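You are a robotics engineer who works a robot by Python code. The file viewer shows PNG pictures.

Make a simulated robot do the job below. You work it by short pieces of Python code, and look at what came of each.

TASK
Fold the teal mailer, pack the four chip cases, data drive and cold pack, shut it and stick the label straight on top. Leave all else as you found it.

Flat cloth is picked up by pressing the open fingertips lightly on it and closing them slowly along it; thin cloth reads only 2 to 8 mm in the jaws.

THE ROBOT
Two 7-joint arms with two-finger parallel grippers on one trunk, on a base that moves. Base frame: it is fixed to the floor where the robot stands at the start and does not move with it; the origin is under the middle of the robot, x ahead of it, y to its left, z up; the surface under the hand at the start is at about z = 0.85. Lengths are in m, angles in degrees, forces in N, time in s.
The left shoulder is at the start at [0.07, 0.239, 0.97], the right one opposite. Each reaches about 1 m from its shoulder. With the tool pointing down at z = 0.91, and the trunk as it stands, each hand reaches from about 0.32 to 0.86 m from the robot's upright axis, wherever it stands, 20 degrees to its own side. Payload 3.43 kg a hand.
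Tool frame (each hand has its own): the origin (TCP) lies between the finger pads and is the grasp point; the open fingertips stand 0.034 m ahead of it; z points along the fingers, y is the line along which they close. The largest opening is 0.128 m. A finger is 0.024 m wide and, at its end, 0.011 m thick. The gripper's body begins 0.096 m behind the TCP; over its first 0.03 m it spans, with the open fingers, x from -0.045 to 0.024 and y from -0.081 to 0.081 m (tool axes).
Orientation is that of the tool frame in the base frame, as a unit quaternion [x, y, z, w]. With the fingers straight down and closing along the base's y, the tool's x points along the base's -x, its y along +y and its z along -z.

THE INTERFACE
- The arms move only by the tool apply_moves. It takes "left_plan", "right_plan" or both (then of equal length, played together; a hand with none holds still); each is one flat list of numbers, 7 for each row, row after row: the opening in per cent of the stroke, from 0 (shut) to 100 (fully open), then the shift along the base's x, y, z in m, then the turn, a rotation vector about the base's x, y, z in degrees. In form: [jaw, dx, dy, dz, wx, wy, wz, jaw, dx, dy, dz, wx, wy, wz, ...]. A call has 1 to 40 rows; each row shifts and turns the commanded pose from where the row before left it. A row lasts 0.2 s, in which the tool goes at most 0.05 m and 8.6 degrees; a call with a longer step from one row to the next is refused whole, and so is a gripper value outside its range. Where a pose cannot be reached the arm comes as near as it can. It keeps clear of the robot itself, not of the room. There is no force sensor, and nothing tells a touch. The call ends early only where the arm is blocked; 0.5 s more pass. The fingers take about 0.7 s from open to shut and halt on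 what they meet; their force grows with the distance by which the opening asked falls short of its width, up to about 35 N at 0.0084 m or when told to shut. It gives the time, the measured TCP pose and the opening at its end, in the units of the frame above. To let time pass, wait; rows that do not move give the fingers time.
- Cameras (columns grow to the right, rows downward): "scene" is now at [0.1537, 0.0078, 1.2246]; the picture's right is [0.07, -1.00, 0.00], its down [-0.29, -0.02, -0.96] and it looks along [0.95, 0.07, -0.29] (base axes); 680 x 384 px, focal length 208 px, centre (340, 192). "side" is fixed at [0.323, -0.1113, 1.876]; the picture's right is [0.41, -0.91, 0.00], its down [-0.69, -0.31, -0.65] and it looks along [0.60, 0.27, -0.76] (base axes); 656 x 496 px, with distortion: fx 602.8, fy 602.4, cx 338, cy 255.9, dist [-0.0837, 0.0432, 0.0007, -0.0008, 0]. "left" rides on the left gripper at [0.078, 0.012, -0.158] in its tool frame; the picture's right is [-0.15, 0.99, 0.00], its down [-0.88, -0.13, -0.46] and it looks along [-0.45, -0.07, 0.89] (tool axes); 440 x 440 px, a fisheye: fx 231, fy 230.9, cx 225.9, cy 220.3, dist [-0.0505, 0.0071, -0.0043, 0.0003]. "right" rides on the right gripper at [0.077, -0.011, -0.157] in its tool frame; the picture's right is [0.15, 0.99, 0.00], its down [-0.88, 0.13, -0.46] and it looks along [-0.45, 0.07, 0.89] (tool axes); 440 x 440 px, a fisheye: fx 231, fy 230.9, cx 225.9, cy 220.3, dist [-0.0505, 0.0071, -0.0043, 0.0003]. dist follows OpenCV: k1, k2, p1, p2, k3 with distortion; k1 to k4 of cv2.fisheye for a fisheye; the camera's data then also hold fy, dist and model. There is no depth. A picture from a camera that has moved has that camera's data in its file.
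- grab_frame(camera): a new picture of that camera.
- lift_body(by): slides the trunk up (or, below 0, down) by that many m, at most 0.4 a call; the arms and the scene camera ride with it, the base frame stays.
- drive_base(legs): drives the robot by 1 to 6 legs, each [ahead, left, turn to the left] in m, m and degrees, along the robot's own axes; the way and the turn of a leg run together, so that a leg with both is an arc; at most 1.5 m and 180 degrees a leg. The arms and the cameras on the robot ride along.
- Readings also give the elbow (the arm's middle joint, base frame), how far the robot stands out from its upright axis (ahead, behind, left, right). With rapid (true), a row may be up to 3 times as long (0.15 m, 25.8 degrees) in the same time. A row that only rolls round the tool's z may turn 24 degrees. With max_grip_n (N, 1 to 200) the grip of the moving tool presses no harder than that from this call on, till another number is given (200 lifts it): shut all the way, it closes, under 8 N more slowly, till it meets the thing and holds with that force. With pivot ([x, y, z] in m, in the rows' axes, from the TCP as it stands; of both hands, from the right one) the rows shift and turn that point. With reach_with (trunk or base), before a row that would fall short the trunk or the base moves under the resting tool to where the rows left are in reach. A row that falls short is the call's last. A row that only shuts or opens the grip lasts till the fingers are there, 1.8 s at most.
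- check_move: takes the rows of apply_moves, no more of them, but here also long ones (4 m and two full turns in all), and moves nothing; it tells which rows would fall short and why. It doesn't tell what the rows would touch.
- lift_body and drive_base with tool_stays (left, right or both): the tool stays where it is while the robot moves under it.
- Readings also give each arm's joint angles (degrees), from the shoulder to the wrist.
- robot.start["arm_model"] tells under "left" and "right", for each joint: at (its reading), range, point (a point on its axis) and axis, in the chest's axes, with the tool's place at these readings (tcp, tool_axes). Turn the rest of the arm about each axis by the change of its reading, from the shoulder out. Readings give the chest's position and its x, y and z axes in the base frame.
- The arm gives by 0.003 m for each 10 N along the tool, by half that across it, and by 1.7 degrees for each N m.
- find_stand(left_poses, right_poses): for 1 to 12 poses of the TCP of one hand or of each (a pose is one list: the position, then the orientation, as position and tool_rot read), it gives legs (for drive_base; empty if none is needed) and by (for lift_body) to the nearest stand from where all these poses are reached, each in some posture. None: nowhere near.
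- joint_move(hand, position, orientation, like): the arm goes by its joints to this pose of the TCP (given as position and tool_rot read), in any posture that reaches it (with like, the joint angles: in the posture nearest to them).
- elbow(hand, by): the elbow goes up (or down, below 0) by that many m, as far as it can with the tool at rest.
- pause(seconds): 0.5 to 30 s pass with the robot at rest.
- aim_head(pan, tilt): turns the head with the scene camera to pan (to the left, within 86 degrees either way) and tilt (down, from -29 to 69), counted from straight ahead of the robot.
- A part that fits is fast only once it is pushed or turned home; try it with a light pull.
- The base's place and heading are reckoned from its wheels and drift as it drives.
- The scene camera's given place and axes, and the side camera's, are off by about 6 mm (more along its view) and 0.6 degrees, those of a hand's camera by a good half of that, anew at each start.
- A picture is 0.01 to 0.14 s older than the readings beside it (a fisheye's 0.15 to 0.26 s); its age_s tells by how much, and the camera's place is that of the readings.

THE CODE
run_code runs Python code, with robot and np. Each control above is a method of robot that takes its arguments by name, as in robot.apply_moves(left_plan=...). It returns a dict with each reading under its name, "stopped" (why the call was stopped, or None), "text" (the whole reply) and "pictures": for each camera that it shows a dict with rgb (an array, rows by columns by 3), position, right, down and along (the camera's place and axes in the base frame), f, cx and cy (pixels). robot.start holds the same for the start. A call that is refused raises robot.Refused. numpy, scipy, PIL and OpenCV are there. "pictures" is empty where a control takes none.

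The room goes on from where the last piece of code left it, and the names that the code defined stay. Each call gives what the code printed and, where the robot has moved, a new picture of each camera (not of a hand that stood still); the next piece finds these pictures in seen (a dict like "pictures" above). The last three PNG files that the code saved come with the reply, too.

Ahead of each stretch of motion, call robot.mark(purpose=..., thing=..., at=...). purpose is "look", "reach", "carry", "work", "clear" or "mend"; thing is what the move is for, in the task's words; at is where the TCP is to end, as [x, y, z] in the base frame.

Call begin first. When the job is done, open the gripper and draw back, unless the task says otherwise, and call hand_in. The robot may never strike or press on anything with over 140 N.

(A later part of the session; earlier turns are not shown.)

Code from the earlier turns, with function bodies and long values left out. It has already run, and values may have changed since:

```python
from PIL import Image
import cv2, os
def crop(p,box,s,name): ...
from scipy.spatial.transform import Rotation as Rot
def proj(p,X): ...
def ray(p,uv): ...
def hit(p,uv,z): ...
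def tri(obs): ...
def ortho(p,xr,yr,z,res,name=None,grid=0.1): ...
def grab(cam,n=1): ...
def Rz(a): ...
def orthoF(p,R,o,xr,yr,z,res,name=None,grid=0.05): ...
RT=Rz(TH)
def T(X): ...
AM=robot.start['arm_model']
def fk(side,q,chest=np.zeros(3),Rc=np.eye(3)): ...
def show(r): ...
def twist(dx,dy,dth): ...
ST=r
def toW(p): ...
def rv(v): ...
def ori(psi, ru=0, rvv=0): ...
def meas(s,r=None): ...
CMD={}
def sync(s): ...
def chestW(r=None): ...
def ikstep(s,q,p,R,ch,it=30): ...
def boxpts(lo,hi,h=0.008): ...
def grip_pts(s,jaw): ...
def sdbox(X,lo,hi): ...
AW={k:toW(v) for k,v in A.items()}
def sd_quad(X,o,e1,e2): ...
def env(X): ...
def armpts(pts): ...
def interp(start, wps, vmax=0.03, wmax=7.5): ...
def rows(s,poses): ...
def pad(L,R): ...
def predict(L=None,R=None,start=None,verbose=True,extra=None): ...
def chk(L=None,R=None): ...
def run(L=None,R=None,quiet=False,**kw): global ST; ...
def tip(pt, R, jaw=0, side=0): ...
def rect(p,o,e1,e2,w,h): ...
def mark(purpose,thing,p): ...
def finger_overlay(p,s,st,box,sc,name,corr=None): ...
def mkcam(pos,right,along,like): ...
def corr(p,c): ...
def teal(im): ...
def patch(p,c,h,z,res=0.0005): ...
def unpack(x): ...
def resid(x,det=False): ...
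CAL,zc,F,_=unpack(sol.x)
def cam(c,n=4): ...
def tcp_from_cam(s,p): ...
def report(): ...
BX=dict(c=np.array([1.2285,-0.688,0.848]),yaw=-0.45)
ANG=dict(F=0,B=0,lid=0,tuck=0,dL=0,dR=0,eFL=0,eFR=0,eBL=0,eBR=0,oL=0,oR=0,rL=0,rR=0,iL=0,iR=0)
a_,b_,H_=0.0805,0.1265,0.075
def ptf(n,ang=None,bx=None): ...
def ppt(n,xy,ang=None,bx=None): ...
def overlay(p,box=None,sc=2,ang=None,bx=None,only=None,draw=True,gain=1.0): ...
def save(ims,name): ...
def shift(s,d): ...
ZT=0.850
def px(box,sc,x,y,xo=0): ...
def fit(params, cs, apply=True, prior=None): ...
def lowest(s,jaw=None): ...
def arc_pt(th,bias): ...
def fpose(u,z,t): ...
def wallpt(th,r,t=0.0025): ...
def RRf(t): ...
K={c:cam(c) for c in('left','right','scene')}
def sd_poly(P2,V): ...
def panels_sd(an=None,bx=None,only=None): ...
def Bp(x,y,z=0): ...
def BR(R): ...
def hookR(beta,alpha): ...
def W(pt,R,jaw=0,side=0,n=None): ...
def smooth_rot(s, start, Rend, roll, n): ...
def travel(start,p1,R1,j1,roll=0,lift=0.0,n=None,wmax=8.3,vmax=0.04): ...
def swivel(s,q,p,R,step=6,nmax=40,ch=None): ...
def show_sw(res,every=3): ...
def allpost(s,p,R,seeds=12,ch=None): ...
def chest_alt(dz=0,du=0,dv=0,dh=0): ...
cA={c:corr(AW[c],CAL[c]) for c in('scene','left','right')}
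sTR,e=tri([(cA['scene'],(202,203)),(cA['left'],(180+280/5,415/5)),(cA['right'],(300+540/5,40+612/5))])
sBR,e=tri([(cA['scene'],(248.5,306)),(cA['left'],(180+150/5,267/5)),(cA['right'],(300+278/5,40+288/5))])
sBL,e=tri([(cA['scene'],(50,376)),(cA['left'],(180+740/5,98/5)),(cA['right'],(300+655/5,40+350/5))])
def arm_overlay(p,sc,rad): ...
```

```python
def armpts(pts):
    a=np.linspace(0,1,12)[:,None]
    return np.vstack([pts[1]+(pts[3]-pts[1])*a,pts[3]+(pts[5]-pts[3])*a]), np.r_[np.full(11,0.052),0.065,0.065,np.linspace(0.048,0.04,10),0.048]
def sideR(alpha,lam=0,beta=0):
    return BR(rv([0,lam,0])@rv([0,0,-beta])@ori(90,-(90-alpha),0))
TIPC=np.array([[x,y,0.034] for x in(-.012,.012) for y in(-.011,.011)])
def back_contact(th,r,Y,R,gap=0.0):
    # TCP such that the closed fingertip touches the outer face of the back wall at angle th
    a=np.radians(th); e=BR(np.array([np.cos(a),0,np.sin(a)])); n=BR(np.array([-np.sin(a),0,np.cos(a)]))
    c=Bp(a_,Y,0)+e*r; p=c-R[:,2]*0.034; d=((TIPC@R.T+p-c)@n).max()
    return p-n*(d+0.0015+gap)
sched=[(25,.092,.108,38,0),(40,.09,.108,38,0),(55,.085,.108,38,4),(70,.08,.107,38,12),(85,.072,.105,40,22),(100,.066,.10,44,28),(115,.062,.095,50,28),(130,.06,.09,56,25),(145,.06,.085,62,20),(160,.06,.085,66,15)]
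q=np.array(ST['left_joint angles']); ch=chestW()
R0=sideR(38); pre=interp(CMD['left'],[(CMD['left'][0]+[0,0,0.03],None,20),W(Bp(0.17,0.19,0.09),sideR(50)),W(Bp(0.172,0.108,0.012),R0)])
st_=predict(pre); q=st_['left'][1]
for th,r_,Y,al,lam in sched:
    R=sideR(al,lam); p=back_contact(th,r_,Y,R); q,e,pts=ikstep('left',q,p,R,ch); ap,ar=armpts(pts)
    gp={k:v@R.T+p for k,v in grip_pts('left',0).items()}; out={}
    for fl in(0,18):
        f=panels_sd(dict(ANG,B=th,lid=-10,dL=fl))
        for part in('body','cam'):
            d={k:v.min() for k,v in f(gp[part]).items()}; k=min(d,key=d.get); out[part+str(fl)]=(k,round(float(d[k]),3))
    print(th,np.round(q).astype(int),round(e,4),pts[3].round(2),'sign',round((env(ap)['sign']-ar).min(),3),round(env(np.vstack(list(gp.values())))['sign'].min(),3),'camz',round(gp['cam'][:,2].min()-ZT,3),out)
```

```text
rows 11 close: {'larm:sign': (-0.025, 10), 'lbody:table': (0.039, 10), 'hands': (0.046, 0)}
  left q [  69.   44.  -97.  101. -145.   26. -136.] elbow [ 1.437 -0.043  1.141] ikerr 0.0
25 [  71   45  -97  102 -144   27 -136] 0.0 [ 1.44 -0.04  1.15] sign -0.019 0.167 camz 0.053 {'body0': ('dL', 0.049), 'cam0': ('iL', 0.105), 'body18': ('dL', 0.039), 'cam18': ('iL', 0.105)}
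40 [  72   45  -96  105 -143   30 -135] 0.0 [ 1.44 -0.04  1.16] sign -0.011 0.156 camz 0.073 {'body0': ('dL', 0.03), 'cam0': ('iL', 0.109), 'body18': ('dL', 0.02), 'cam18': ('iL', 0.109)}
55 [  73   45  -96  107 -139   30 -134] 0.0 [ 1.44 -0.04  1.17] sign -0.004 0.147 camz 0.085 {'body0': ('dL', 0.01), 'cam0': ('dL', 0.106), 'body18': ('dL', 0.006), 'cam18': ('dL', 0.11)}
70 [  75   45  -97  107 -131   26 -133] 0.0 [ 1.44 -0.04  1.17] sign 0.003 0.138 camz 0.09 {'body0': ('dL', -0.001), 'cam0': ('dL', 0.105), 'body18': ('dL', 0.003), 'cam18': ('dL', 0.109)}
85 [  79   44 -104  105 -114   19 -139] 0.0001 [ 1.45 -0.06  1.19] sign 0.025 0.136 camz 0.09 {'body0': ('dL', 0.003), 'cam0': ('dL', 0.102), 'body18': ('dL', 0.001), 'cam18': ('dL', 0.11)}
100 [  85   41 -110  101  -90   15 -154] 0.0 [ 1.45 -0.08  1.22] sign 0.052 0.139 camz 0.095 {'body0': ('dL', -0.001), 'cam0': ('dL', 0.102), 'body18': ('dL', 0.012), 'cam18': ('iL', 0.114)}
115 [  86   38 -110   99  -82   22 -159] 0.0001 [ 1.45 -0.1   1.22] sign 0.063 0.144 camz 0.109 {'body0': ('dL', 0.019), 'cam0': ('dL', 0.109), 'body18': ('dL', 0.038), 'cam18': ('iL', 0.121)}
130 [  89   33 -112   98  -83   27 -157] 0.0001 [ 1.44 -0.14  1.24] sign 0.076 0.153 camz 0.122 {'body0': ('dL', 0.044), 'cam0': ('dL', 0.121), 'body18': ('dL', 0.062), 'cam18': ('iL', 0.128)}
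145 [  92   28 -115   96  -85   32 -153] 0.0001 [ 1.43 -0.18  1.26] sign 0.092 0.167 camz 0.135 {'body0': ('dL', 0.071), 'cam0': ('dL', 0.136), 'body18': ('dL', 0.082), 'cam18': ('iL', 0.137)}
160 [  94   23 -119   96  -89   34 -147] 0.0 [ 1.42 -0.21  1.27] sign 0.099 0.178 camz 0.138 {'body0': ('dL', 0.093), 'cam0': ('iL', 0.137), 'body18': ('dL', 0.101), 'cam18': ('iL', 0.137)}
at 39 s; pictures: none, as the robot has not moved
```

```python
R0=sideR(40); ph_=tip(Bp(0.172,0.108,0.012),R0)
res=swivel('left',[69,44,-97,101,-145,26,-136],ph_,R0); show_sw([r_ for r_ in res if r_[0][2]<-95],2)
print('now'); resn=swivel('left',ST['left_joint angles'],*meas('left')); show_sw([r_ for r_ in resn if r_[0][2]<-100],2)
Rq=sideR(52); pq=tip(Bp(0.17,0.19,0.09),Rq)
print('pre'); resq=swivel('left',[75,40,-100,100,-130,40,-136],pq,Rq); show_sw([r_ for r_ in resq if r_[0][2]<-95],2)
q=[r_[0] for r_ in resq if r_[0][2]<-140][0]
path=interp((pq,Rq,0),[(ph_,R0,0)]); st_=predict(path,start={'left':((pq,Rq,0),q)}); q=st_['left'][1]
for th,r_,Y,al,lam in sched:
    R=sideR(al,lam); p=back_contact(th,r_,Y,R); q,e,pts=ikstep('left',q,p,R,ch); ap,ar=armpts(pts)
    print(th,np.round(q).astype(int),round(e,4),pts[3].round(2),'sign',round((env(ap)['sign']-ar).min(),3))
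```

```text
[  69   44  -95  101 -140   29 -140] [ 1.44 -0.05  1.14] sign -0.025
   [  74   43 -102  101 -143   26 -133] [ 1.44 -0.06  1.16] sign -0.004
   [  78   42 -109  101 -148   24 -125] [ 1.45 -0.06  1.18] sign 0.016
   [  82   41 -114  101 -153   22 -117] [ 1.45 -0.07  1.2 ] sign 0.034
   [  85   40 -119  101 -159   21 -109] [ 1.45 -0.08  1.21] sign 0.046
now
   [  83   23 -103   96 -110   58 -147] [ 1.41 -0.21  1.2 ] sign 0.046
   [  88   21 -111   96 -107   52 -144] [ 1.41 -0.22  1.23] sign 0.073
   [  93   19 -119   96 -104   45 -142] [ 1.4  -0.24  1.27] sign 0.1
   [  98   16 -126   96 -101   39 -140] [ 1.39 -0.25  1.3 ] sign 0.118
   [ 102   13 -133   96  -98   32 -138] [ 1.38 -0.27  1.33] sign 0.136
   [ 106    9 -141   96  -94   25 -136] [ 1.36 -0.29  1.35] sign 0.153
pre
   [  83   52  -98  114 -119   45 -149] [1.45 0.   1.22] sign 0.041
   [  89   51 -107  114 -119   41 -145] [ 1.45 -0.01  1.25] sign 0.065
   [  95   50 -115  114 -120   36 -141] [ 1.45 -0.02  1.27] sign 0.071
   [ 101   48 -123  114 -122   32 -137] [ 1.45 -0.03  1.3 ] sign 0.072
   [ 106   45 -130  114 -124   28 -131] [ 1.45 -0.04  1.33] sign 0.072
   [ 110   42 -137  114 -128   24 -124] [ 1.44 -0.05  1.35] sign 0.072
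   [ 113   40 -142  114 -134   20 -116] [ 1.44 -0.07  1.37] sign 0.072
   [ 115   37 -146  114 -140   18 -108] [ 1.43 -0.08  1.38] sign 0.072
rows 4 close: {'larm:sign': (0.045, 3), 'lbody:table': (0.047, 3)}
  left q [  85.   40. -119.  101. -158.   21. -110.] elbow [ 1.448 -0.083  1.213] ikerr 0.0
25 [  84   42 -117  102 -160   21 -109] 0.0 [ 1.45 -0.07  1.21] sign 0.041
40 [  86   42 -117  105 -159   24 -109] 0.0 [ 1.45 -0.07  1.22] sign 0.046
55 [  88   42 -117  107 -155   23 -108] 0.0 [ 1.45 -0.07  1.23] sign 0.049
70 [  89   42 -118  107 -150   18 -106] 0.0 [ 1.45 -0.07  1.24] sign 0.053
85 [  93   40 -123  105 -141    8 -104] 0.0 [ 1.45 -0.09  1.26] sign 0.065
100 [  99   34 -133  101 -133   -2 -101] 0.0 [ 1.44 -0.13  1.3 ] sign 0.082
115 [ 105   25 -144   99 -129   -8  -96] 0.0 [ 1.42 -0.18  1.34] sign 0.103
130 [ 108   19 -147   98 -151   -8  -71] 0.0 [ 1.4  -0.22  1.36] sign 0.122
145 [ 108   15 -147   98 -164   -4  -57] 0.022 [ 1.38 -0.25  1.36] sign 0.128
160 [ 104   16 -136   96  -75   20 -151] 0.0001 [ 1.39 -0.25  1.34] sign 0.133
at 39 s; pictures: none, as the robot has not moved
```

```python
import itertools,copy
BX0=copy.deepcopy(BX)
def trial(du,dv,yaw,dz,dh,al,lam0,j3):
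    BX['c']=BX0['c']+[du,dv,0]; BX['yaw']=yaw; ch=chest_alt(dz,dh=dh); rng=np.array(AM['left']['range'])
    Rq=sideR(al+12,lam0); pq=tip(Bp(0.17,0.185,0.09),Rq)
    res=swivel('left',[85,40,-110,100,-110,40,-136],pq,Rq,ch=ch,nmax=14,step=8)
    res=[r_ for r_ in res if r_[0][5]>0]
    if not res: return None
    q=min(res,key=lambda r_:abs(r_[0][2]-j3))[0]
    R0=sideR(al,lam0); path=interp((pq,Rq,0),[W(Bp(0.172,0.108,0.012),R0)])
    for th,r_,Y,a2,lam in sched:
        R=sideR(max(al,a2),max(lam,lam0)); path.append((back_contact(th,r_,Y,R),R,0))
    cl=[];lim=[];j6=[];er=0
    for p,R,_ in path:
        q,e,pts=ikstep('left',q,p,R,ch); ap,ar=armpts(pts); cl.append((env(ap)['sign']-ar).min()); lim.append(min((q-rng[:,0]).min(),(rng[:,1]-q).min())); j6.append(abs(q[5])); er=max(er,e)
    return round(min(cl),3),round(min(lim)),round(min(j6)),round(er,3)
out=[]
for du,yaw,dz,dh,al,j3 in itertools.product((0,-0.1),(4.6,-15),(0,0.1),(0,-15),(40,48),(-138,)):
    t=trial(du,0,yaw,dz,dh,al,0,j3); print(du,yaw,dz,dh,al,t)
BX.update(copy.deepcopy(BX0))
```

```text
0 4.6 0 0 40 (np.float64(0.043), 0, 2, np.float64(0.022))
0 4.6 0 0 48 (np.float64(0.071), 0, 5, np.float64(0.022))
0 4.6 0 -15 40 (np.float64(0.048), 0, 3, np.float64(0.0))
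0 4.6 0 -15 48 (np.float64(0.082), 0, 2, np.float64(0.0))
0 4.6 0.1 0 40 (np.float64(0.036), 0, 3, np.float64(0.009))
0 4.6 0.1 0 48 (np.float64(0.072), 0, 1, np.float64(0.009))
0 4.6 0.1 -15 40 (np.float64(0.029), 0, 5, np.float64(0.0))
0 4.6 0.1 -15 48 (np.float64(0.087), 0, 2, np.float64(0.0))
no ik 0.07277900890946963
0 -15 0 0 40 None
no ik 0.07989875388707818
0 -15 0 0 48 None
no ik 0.03725402134775221
0 -15 0 -15 40 None
no ik 0.040425398325956256
0 -15 0 -15 48 None
no ik 0.0153684612681591
0 -15 0.1 0 40 None
no ik 0.05753547112847206
0 -15 0.1 0 48 None
no ik 0.026710163648575126
0 -15 0.1 -15 40 None
no ik 0.030156658845125934
0 -15 0.1 -15 48 None
-0.1 4.6 0 0 40 (np.float64(-0.001), 0, 16, np.float64(0.0))
-0.1 4.6 0 0 48 (np.float64(0.033), 3, 10, np.float64(0.0))
-0.1 4.6 0 -15 40 (np.float64(-0.021), 0, 33, np.float64(0.0))
-0.1 4.6 0 -15 48 (np.float64(0.045), 2, 22, np.float64(0.0))
-0.1 4.6 0.1 0 40 (np.float64(-0.039), 0, 24, np.float64(0.0))
-0.1 4.6 0.1 0 48 (np.float64(0.03), 0, 13, np.float64(0.0))
-0.1 4.6 0.1 -15 40 (np.float64(-0.067), 0, 35, np.float64(0.0))
-0.1 4.6 0.1 -15 48 (np.float64(0.023), 0, 24, np.float64(0.0))
no ik 0.0074778273487160285
-0.1 -15 0 0 40 None
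no ik 0.01847578750537743
-0.1 -15 0 0 48 None
-0.1 -15 0 -15 40 (np.float64(0.058), 0, 3, np.float64(0.044))
-0.1 -15 0 -15 48 (np.float64(-0.044), 0, 11, np.float64(0.018))
-0.1 -15 0.1 0 40 (np.float64(0.078), 0, 1, np.float64(0.04))
no ik 0.005226802526917277
-0.1 -15 0.1 0 48 None
-0.1 -15 0.1 -15 40 (np.float64(0.087), 0, 3, np.float64(0.021))
-0.1 -15 0.1 -15 48 (np.float64(0.113), 0, 0, np.float64(0.023))
at 39 s; pictures: none, as the robot has not moved
```

```python
def tool_overlay(p,s,box,sc,boxes,gain=1.6):
    im=overlay(p,box,sc,draw=False,gain=gain); pos,R=meas(s)
    for (lo,hi),col in zip(boxes,[(255,0,0),(255,255,0),(0,255,255),(255,0,255)]):
        C=np.array(list(itertools.product(*zip(lo,hi))))
        for i in range(8):
            for j in range(i):
                if (C[i]!=C[j]).sum()==1:
                    uv=(proj(p,np.linspace(C[i],C[j],8)@R.T+pos)+0.5-box[:2])*sc
                    cv2.polylines(im,[np.round(uv).astype(np.int32)],False,col,1)
    return im
bxs=[([-0.024,-0.068,-0.15],[0.024,0.068,-0.096]),([-0.045,-0.025,-0.16],[-0.024,0.025,-0.115])]
save([tool_overlay(K['right'],'left',(280,0,440,140),5,bxs,2.2),tool_overlay(K['side'],'left',(340,100,430,200),8,bxs)],'a.png')
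save([overlay(K['right'],(280,0,440,140),5,draw=False,gain=2.2),overlay(K['side'],(340,100,430,200),8,draw=False,gain=1.6)],'b.png')
```

```text
at 39 s; pictures: a.png, b.png
```

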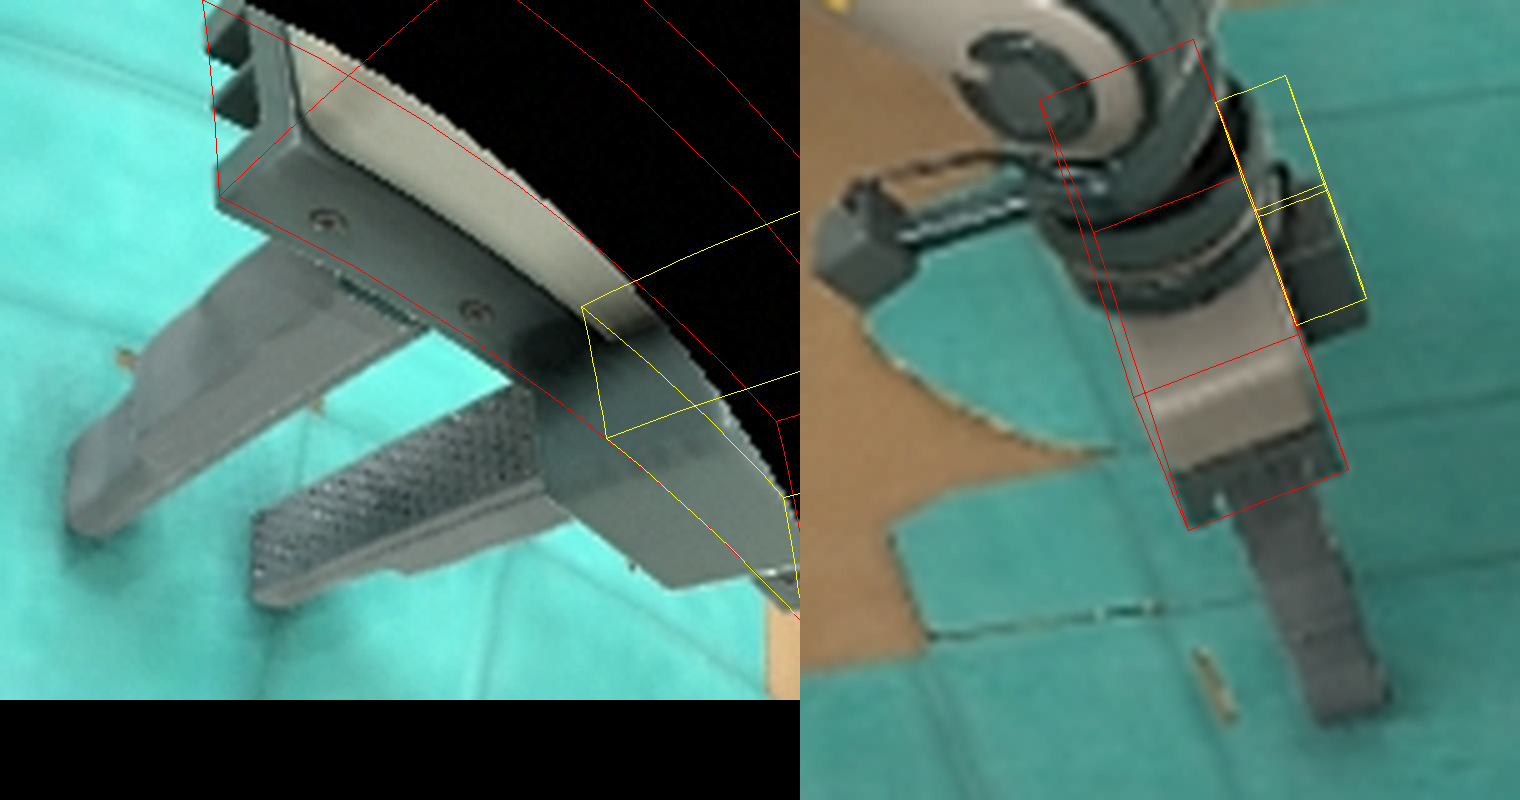

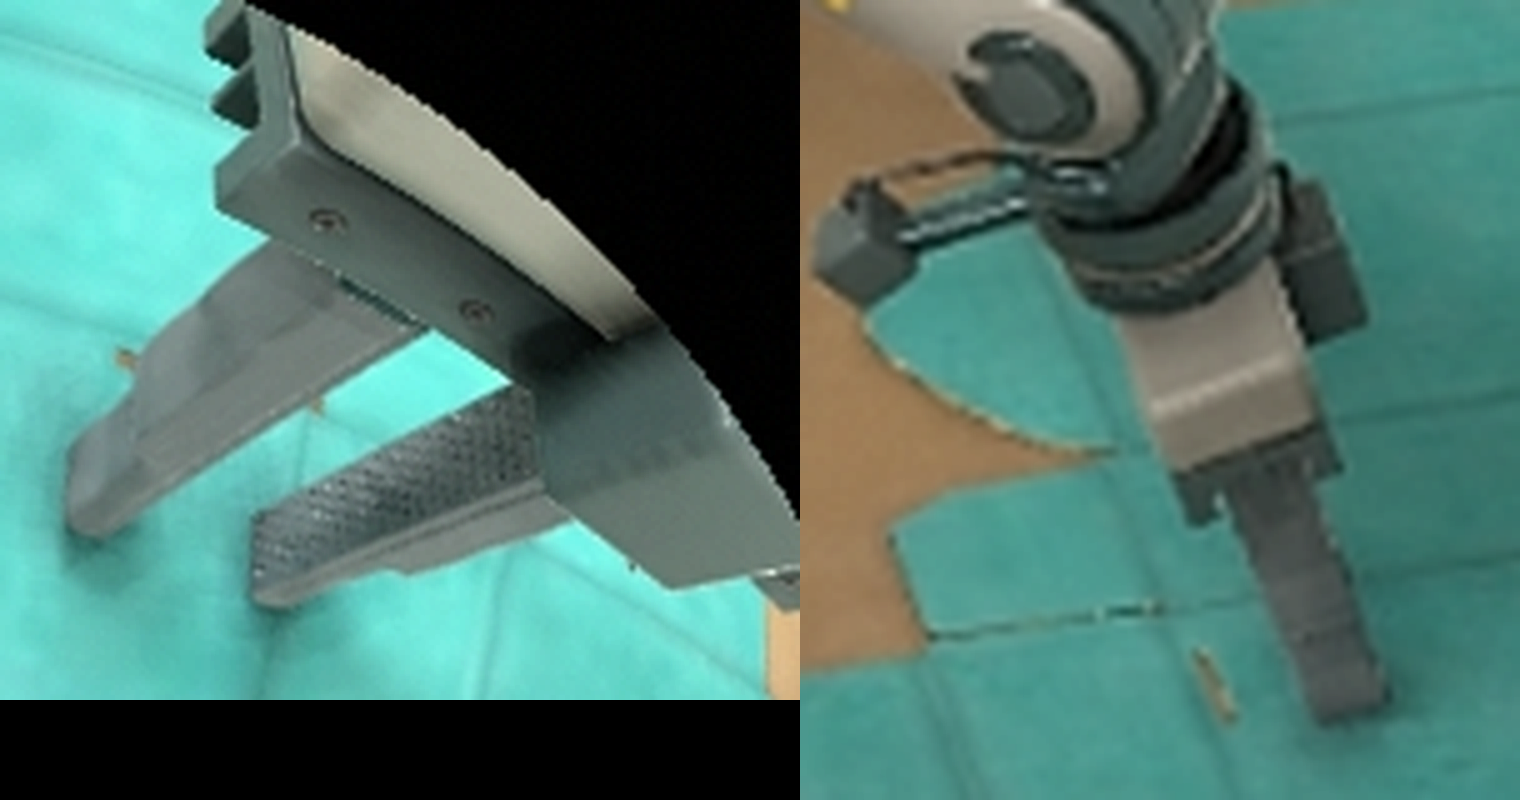

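```python
BODY=np.vstack([boxpts([-0.024,-0.069,-0.152],[0.024,0.069,-0.096],0.01),boxpts([-0.045,-0.024,-0.16],[-0.024,0.024,-0.106],0.01),boxpts([-0.032,-0.032,-0.2],[0.032,0.032,-0.152],0.012)])
def grip_pts(s,jaw):
    o=0.128*jaw/100/2; cy=0.03 if s=='left' else -0.03; cy*=0.4
    f=np.vstack([boxpts([-0.012,o,-0.005],[0.012,o+0.011,0.034],0.006),boxpts([-0.012,o,-0.112],[0.012,o+0.017,-0.005],0.008)])
    cam=boxpts([0.062,cy-0.022,-0.195],[0.11,cy+0.022,-0.15],0.015)
    return dict(fp=f,fm=f*[1,-1,1],body=BODY,cam=cam)
def jmove(s,p,R,like):
    global ST
    ST=robot.joint_move(hand=s,position=[float(x) for x in RT@p],orientation=[float(x) for x in Rot.from_matrix(RT@R).as_quat()],like=[float(x) for x in like])
    CMD[s]=(np.array(p),R,CMD[s][2]); print('stopped',ST['stopped'],'t',ST['time']); report()
Rq=sideR(50); pq=tip(Bp(0.178,0.187,0.105),Rq)
resq=swivel('left',[75,40,-100,100,-130,40,-136],pq,Rq); qq=min(resq,key=lambda r_:abs(r_[0][2]+136)); print(qq)
Lp=interp(CMD['left'],[(CMD['left'][0]+[0.005,0.005,0.03],None,22,1),(CMD['left'][0]+[0.025,0.02,0.07],None,0,1)])
st_=predict(Lp); q0=st_['left'][1]
for s_ in np.linspace(0,1,6):
    q=q0+(qq[0]-q0)*s_; t,Rt,pts,_=fk('left',q,*chestW()); ap,ar=armpts(pts); print(t.round(3),round((env(ap)['sign']-ar).min(),3))
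mark('reach','teal mailer lid',pq)
run(Lp,None,quiet=True)
jmove('left',pq,Rq,qq[0])
K={c:cam(c) for c in('left','right','scene')}
save([overlay(K['left'],(0,0,440,300),2),overlay(K['right'],(0,0,440,300),2)],'a.png')
```

```text
(array([ 110.4251,   43.7775, -136.133 ,  114.2157, -128.0542,   22.3837,
       -125.2414]), array([ 1.4438, -0.0438,  1.3525]), 'sign', np.float64(0.07772461796055839))
rows 2 close: {}
  left q [  91.   27. -105.  100. -102.   58. -149.] elbow [ 1.425 -0.185  1.258] ikerr 0.0
[ 1.308 -0.571  0.949] 0.092
[ 1.341 -0.56   0.955] 0.108
[ 1.368 -0.543  0.962] 0.108
[ 1.387 -0.522  0.969] 0.103
[ 1.399 -0.498  0.976] 0.095
[ 1.403 -0.47   0.982] 0.078
stopped None t 42.9
  left p [ 1.4042 -0.4705  0.9803] dev [ 0.8 -0.7 -1.2] cam [-0.2  1.6 -0.9] deg [-0.1 -0.1  0. ] open 0.0 q [ 109   45 -133  115 -128   25 -127] el [ 1.45 -0.03  1.34]
  right p [ 1.1918 -0.7232  0.9476] dev [0.1 0.5 2.9] cam [ 0.1 -0.9  0.9] deg [ 0.2  0.  -0. ] open 0.1277 q [  90   30 -102   89  -91   74  -78] el [ 0.84 -0.78  1.26]
at 43 s; pictures: scene, left, side, a.png
```

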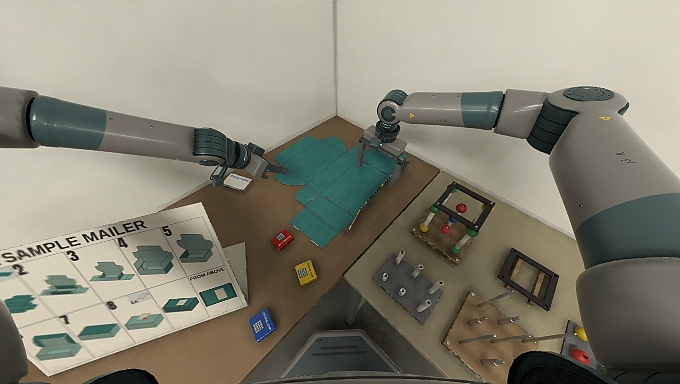

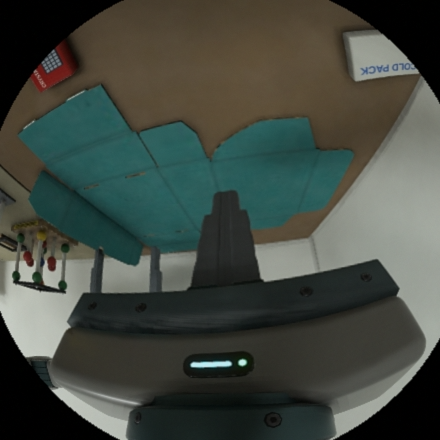

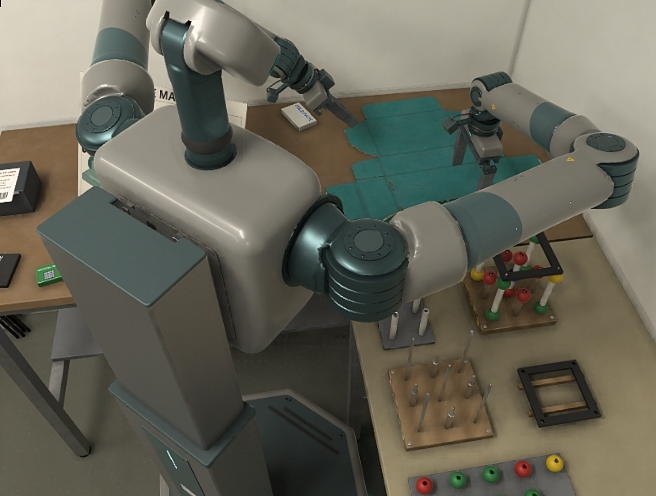

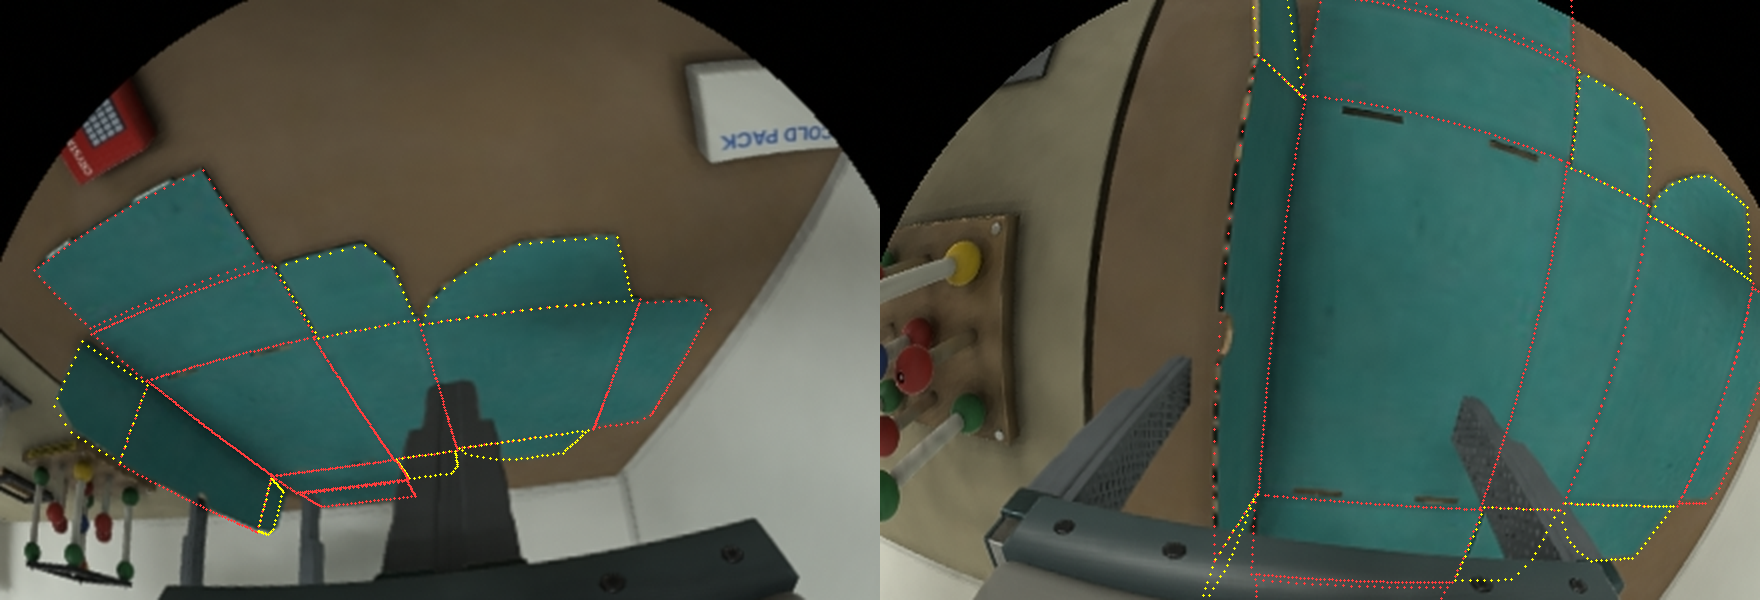

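```python
shift('right',[0,0,1.5])
Rg=BR(ori(90,0,-15.4)); g=ppt('F',[-a_-0.035,0.07])
Rp=interp(CMD['right'],[W(g,Rg,28,n=5),(None,None,0,1),(None,None,0,1)])
axd=BR(np.array([0.93,0.364,0])); axp=Bp(-0.1,-0.197,0)
def rot_about(pose,pt,ax,deg):
    Q=rv(np.asarray(ax)/np.linalg.norm(ax)*deg); return (pt+Q@(pose[0]-pt),Q@pose[1],pose[2])
G0=Rp[-1]
Rp+= [rot_about(G0,axp,axd,a) for a in(3,7,11,15,18)]
predict(None,Rp)
mark('reach','teal mailer front wall',G0[0]); run(None,Rp[:7])
mark('work','teal mailer',Rp[-1][0]); run(None,Rp[7:])
K={c:cam(c) for c in('left','right','scene')}
bx=dict(BX); Q=rv(axd/np.linalg.norm(axd)*18); bx['c']=axp+Q@(BX['c']-axp); Y_=Rz(np.radians(BX['yaw'])); bx['tilt']=Y_.T@Q@Y_
an=dict(ANG,B=6.5)
save([overlay(K['left'],(0,0,440,300),2,an,bx),overlay(K['right'],(0,0,440,300),2,an,bx)],'a.png')
save([overlay(K['scene'],(200,100,440,260),5,an,bx)],'b.png')
```

```text
rows 12 close: {'r:model': (0.058, 6)}
  right q [ 90.  38. -98.  98. -76.  70. -79.] elbow [ 0.794 -0.797  1.259] ikerr 0.0
t 45.5
  left p [ 1.4032 -0.4697  0.9813] dev [-0.2  0.1 -0.2] cam [-0.9  2.3 -1.3] deg [-0.1 -0.1  0. ] open 0.0 q [ 108   46 -133  115 -128   25 -127] el [ 1.45 -0.03  1.34]
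  right p [ 1.1384 -0.631   0.9171] dev [-0.3 -0.5  0.1] cam [ 0.6 -0.1 -0.7] deg [ 0.1 -0.1 -0.2] open 0.0023 q [  85   38 -104  115 -110   64  -56] el [ 0.79 -0.79  1.23]
t 47.2
  left p [ 1.4031 -0.4699  0.9814] dev [-0.4 -0.1 -0.1] cam [-1.   2.1 -1.2] deg [-0.1 -0.1  0. ] open 0.0 q [ 107   46 -132  115 -129   25 -126] el [ 1.45 -0.03  1.34]
  right p [ 1.1534 -0.6606  0.9925] dev [ 0.3 -0.7  2. ] cam [-0.1 -0.2  0.1] deg [-0.1 -0.2 -0.1] open 0.0023 q [ 89  38 -96  99 -78  71 -78] el [ 0.79 -0.8   1.26]
at 47 s; pictures: scene, right, side, a.png, b.png
```

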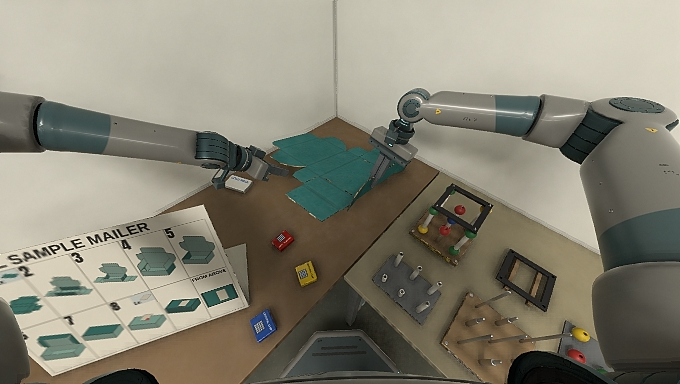

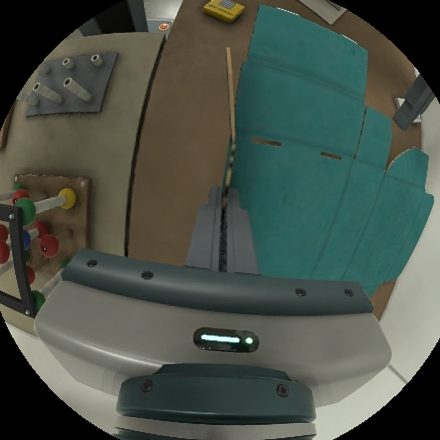

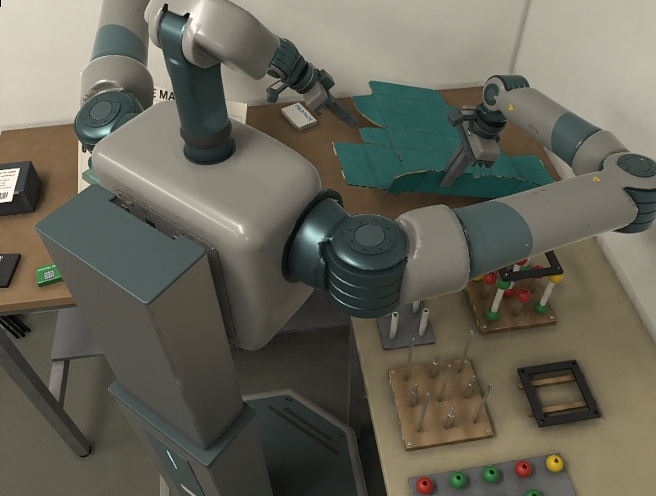

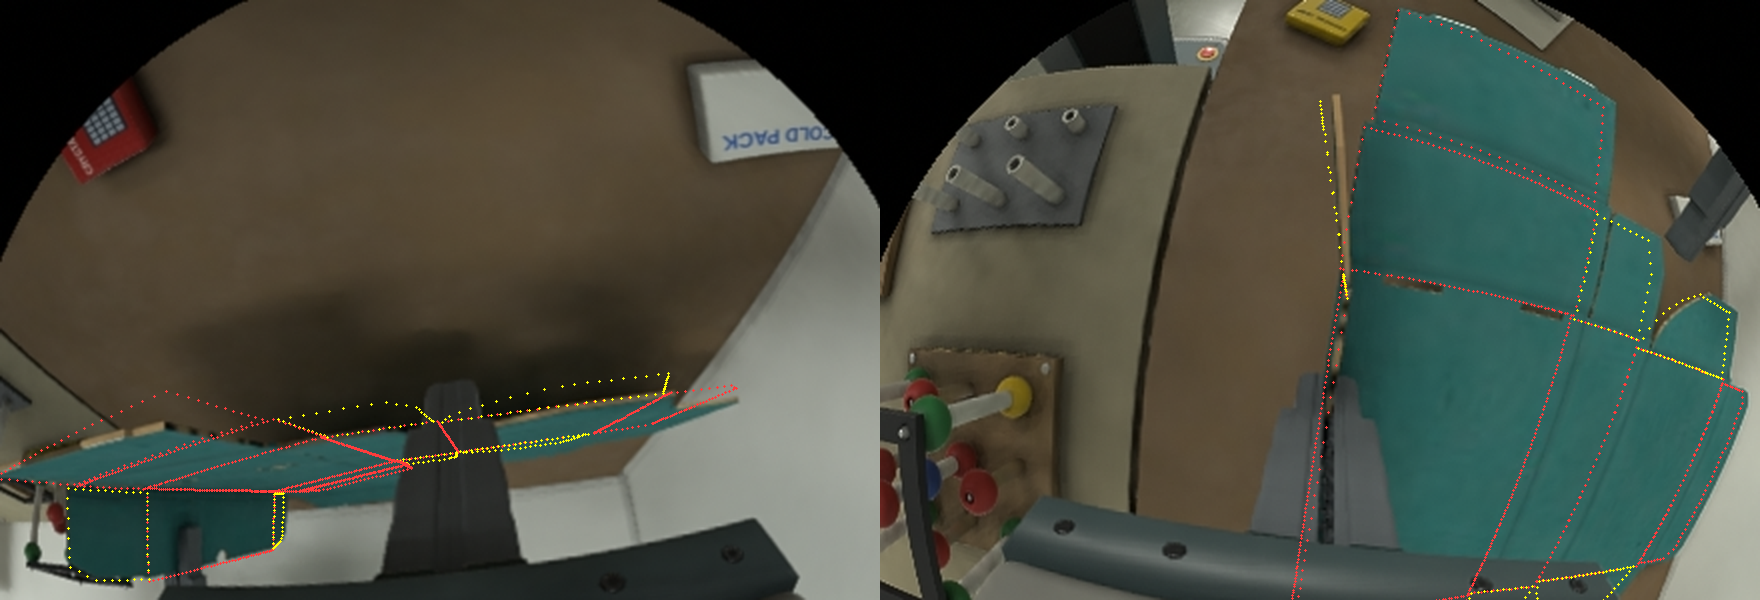

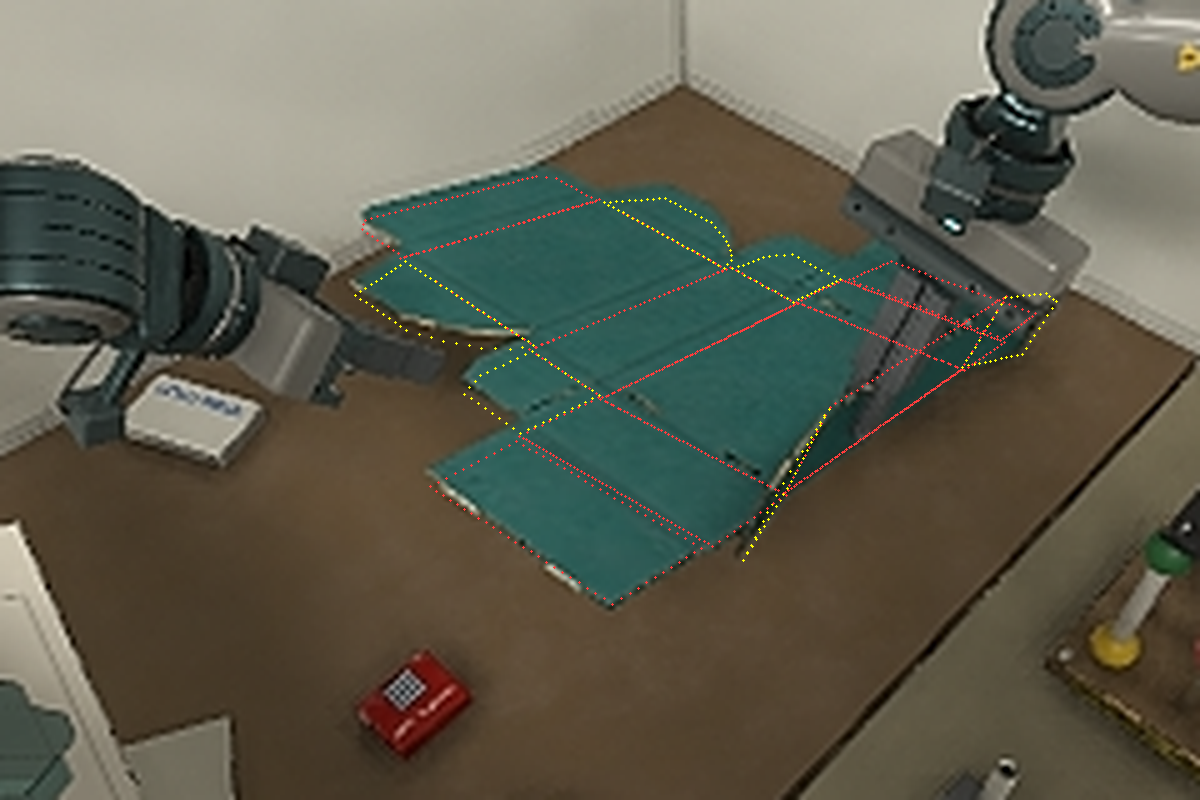

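```python
K['side']=cam('side')
def toB(X): return Rz(-np.radians(BX['yaw']))@(np.asarray(X)-BX['c'])
bs=(200,100); b0=(0,0)
for nm,o in dict(apex=[(K['scene'],px(bs,5,533,337)),(K['right'],px(b0,2,1652,345,880)),(K['side'],(384,127))],
   ear=[(K['scene'],px(bs,5,463,375)),(K['right'],px(b0,2,1660,238,880))],
   flap=[(K['scene'],px(bs,5,353,283)),(K['right'],px(b0,2,1738,312,880)),(K['left'],px(b0,2,684,392))],
   sidep=[(K['scene'],px(bs,5,426,471)),(K['right'],px(b0,2,1615,103,880)),(K['side'],(333,142.5))],
   tuck=[(K['scene'],px(bs,5,361,211)),(K['left'],px(b0,2,738,401))]).items():
    X,e=tri(o); print(nm,toB(X),e)
print('model',toB(ppt('lid',[.158,.12],an,bx)),toB(ppt('eBL',[.14,.2005],an,bx)),toB(ppt('dL',[.287,.182],an,bx)),toB(ppt('iL',[.076,.282],an,bx)))
save([overlay(K['side'],(320,60,440,200),6,draw=False),overlay(K['right'],(330,60,440,200),6,draw=False,gain=1.4)],'a.png')
```

```text
apex [0.1589 0.1105 0.0875] [0.0033, 0.002, 0.0032]
ear [0.1428 0.1843 0.1107] [0.0015, 0.0015]
flap [0.2947 0.1658 0.0991] [0.0031, 0.0014, 0.0029]
sidep [0.0824 0.2627 0.1309] [0.0014, 0.0008, 0.0021]
tuck [0.3836 0.0897 0.0773] [0.0005, 0.0005]
model [0.1621 0.1083 0.0706] [0.1454 0.1857 0.0938] [0.2921 0.1656 0.0879] [0.0828 0.2646 0.118 ]
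at 47 s; pictures: a.png
```

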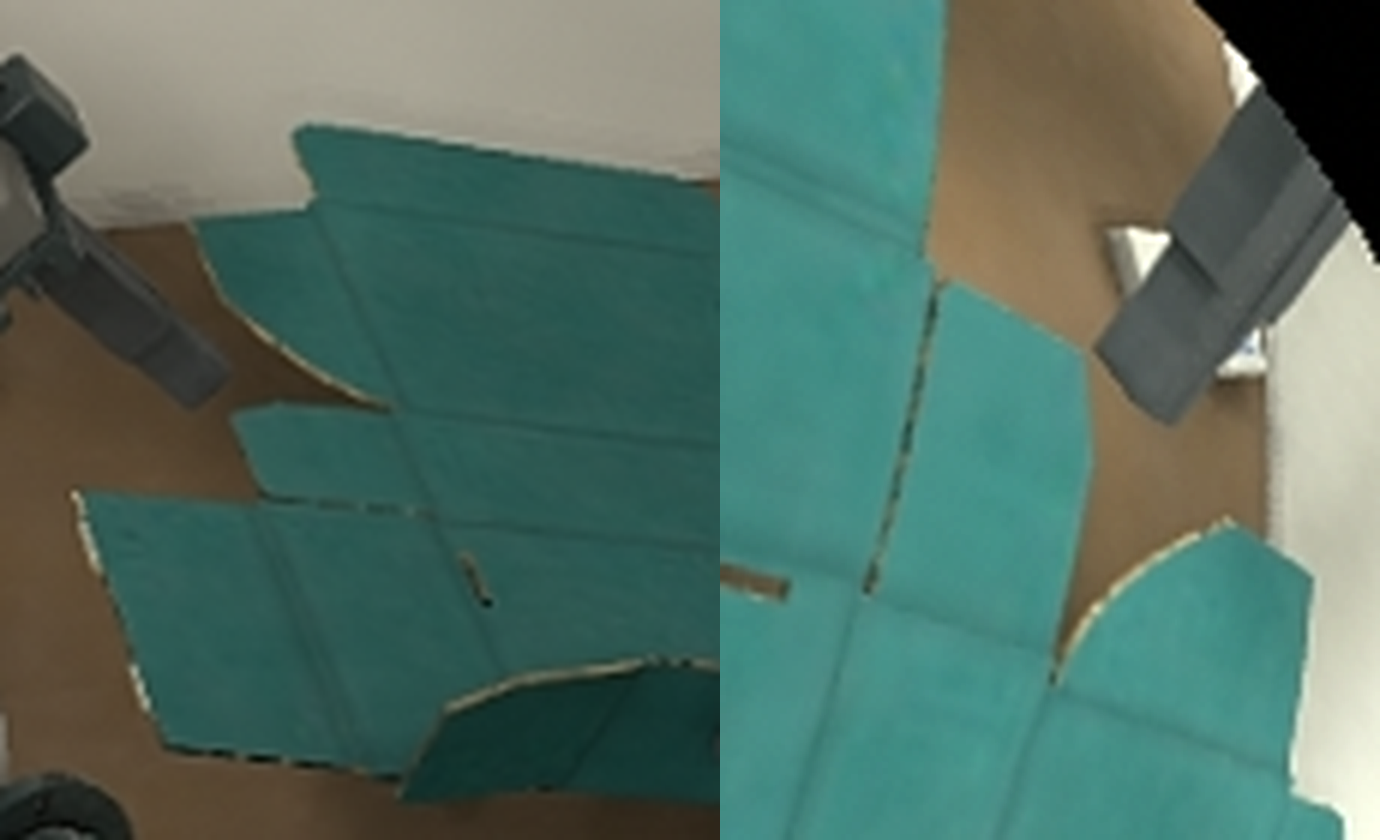

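```python
R48=sideR(48)
Lp=interp(CMD['left'],[W(Bp(0.178,0.115,0.033),R48,0,n=4)])
predict(Lp); chk(Lp)
mark('reach','teal mailer lid',Lp[-1][0]); run(Lp)
K={c:cam(c) for c in('left','right','scene')}
save([overlay(K['scene'],(200,100,440,260),4,draw=False),overlay(K['left'],(100,100,400,300),3,draw=False,gain=1.5)],'a.png')
```

```text
rows 4 close: {}
  left q [  93.   37. -126.  100. -137.   22. -123.] elbow [ 1.45  -0.108  1.273] ikerr 0.0
check: every row is in reach
t 48.5
  left p [ 1.4077 -0.5408  0.9092] dev [-1.5 -0.1  0.4] cam [-2.3  1.   0.4] deg [ 0.2  0.1 -0.2] open 0.0 q [  91   39 -121  101 -133   25 -129] el [ 1.45 -0.09  1.26]
  right p [ 1.1537 -0.6607  0.9922] dev [ 0.6 -0.7  1.7] cam [ 0.1 -0.1 -0.2] deg [-0.2 -0.1  0.1] open 0.0023 q [ 89  38 -96  99 -78  71 -78] el [ 0.79 -0.79  1.26]
at 49 s; pictures: scene, left, side, a.png
```

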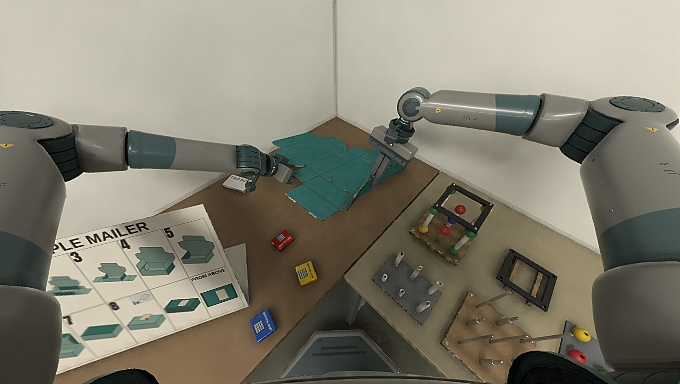

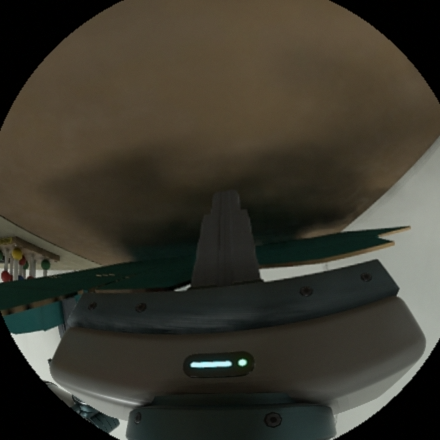

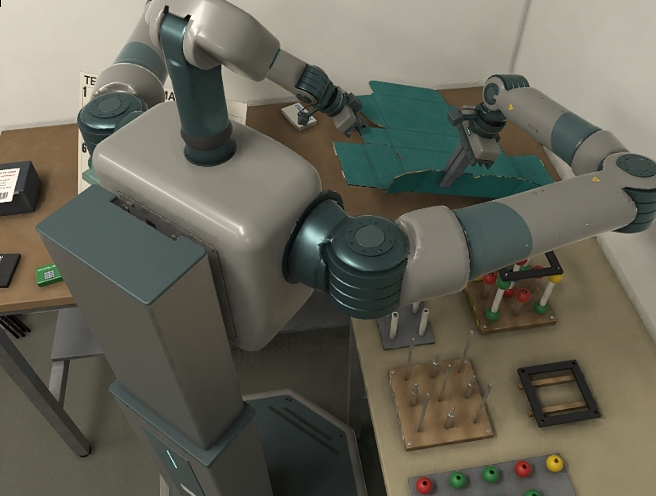

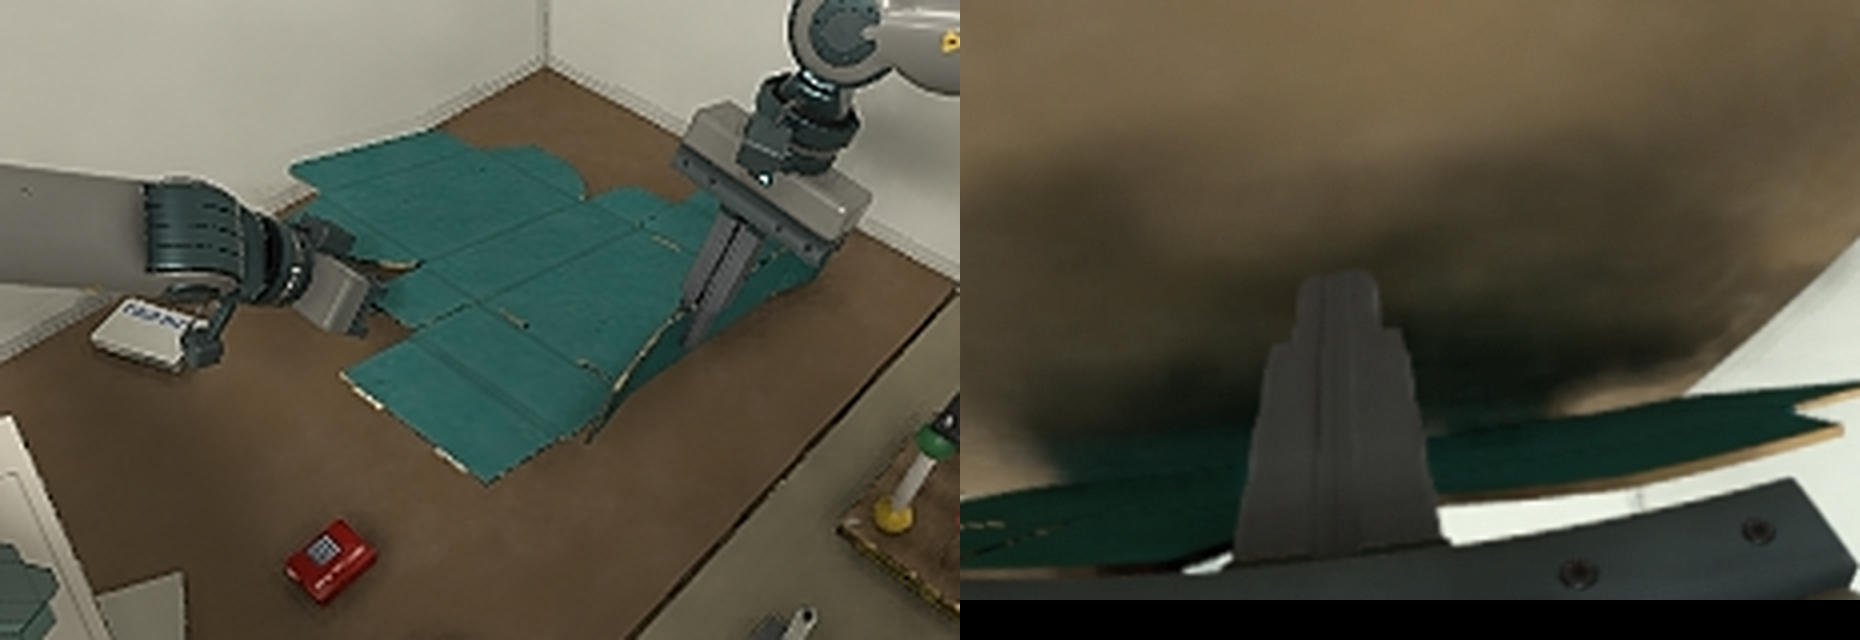

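```python
Rv=BR(ori(90,0,-0.5))
Rp=[rot_about(G0,axp,axd,a) for a in(14,10,6,3,0.5)]
Rp+=interp(Rp[-1],[(None,None,35,1),W(Bp(-0.047,0.07,0.018),Rv,55,1,n=2),W(Bp(-0.045,0.07,-0.004),Rv,55,1,n=2)])
Lp=interp(CMD['left'],[(None,None,None,1),W(Bp(0.150,0.114,0.033),R48,n=4),(None,None,None,1),W(Bp(0.132,0.113,0.035),R48,n=4)])
predict(Lp,Rp); chk(Lp,Rp)
mark('work','teal mailer back wall',Rp[-1][0]); run(Lp,Rp)
K={c:cam(c) for c in('left','right','scene','side')}
an=dict(ANG,B=45,lid=-8,dL=30,eBL=30)
save([overlay(K['left'],(0,0,440,300),2,an),overlay(K['right'],(0,0,440,300),2,an)],'a.png')
save([overlay(K['scene'],(220,80,440,260),4,an),overlay(K['side'],(290,50,560,230),3.4,an)],'b.png')
```

```text
rows 10 close: {'larm:sign': (0.054, 9), 'r:model': (0.059, 5)}
  left q [  87.   38. -116.  106. -139.   32. -123.] elbow [ 1.449 -0.103  1.238] ikerr 0.0001
  right q [  85.   27. -108.  100.  -98.   71.  -63.] elbow [ 0.869 -0.77   1.228] ikerr 0.0
check: every row is in reach
t 51.3
  left p [ 1.3628 -0.5452  0.9094] dev [-0.7  1.1 -1.4] cam [-0.9  2.7 -1.1] deg [ 0.2  0.1 -0.1] open 0.0 q [  87   38 -116  107 -139   32 -123] el [ 1.45 -0.1   1.24]
  right p [ 1.1579 -0.6295  0.8887] dev [ 0.9 -0.5  8.5] cam [ 0.  -0.3  8.1] deg [-0.3 -1.4 -0.1] open 0.0702 q [  86   28 -107  102  -99   71  -62] el [ 0.86 -0.77  1.23]
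at 51 s; pictures: scene, right, left, side, a.png, b.png
```

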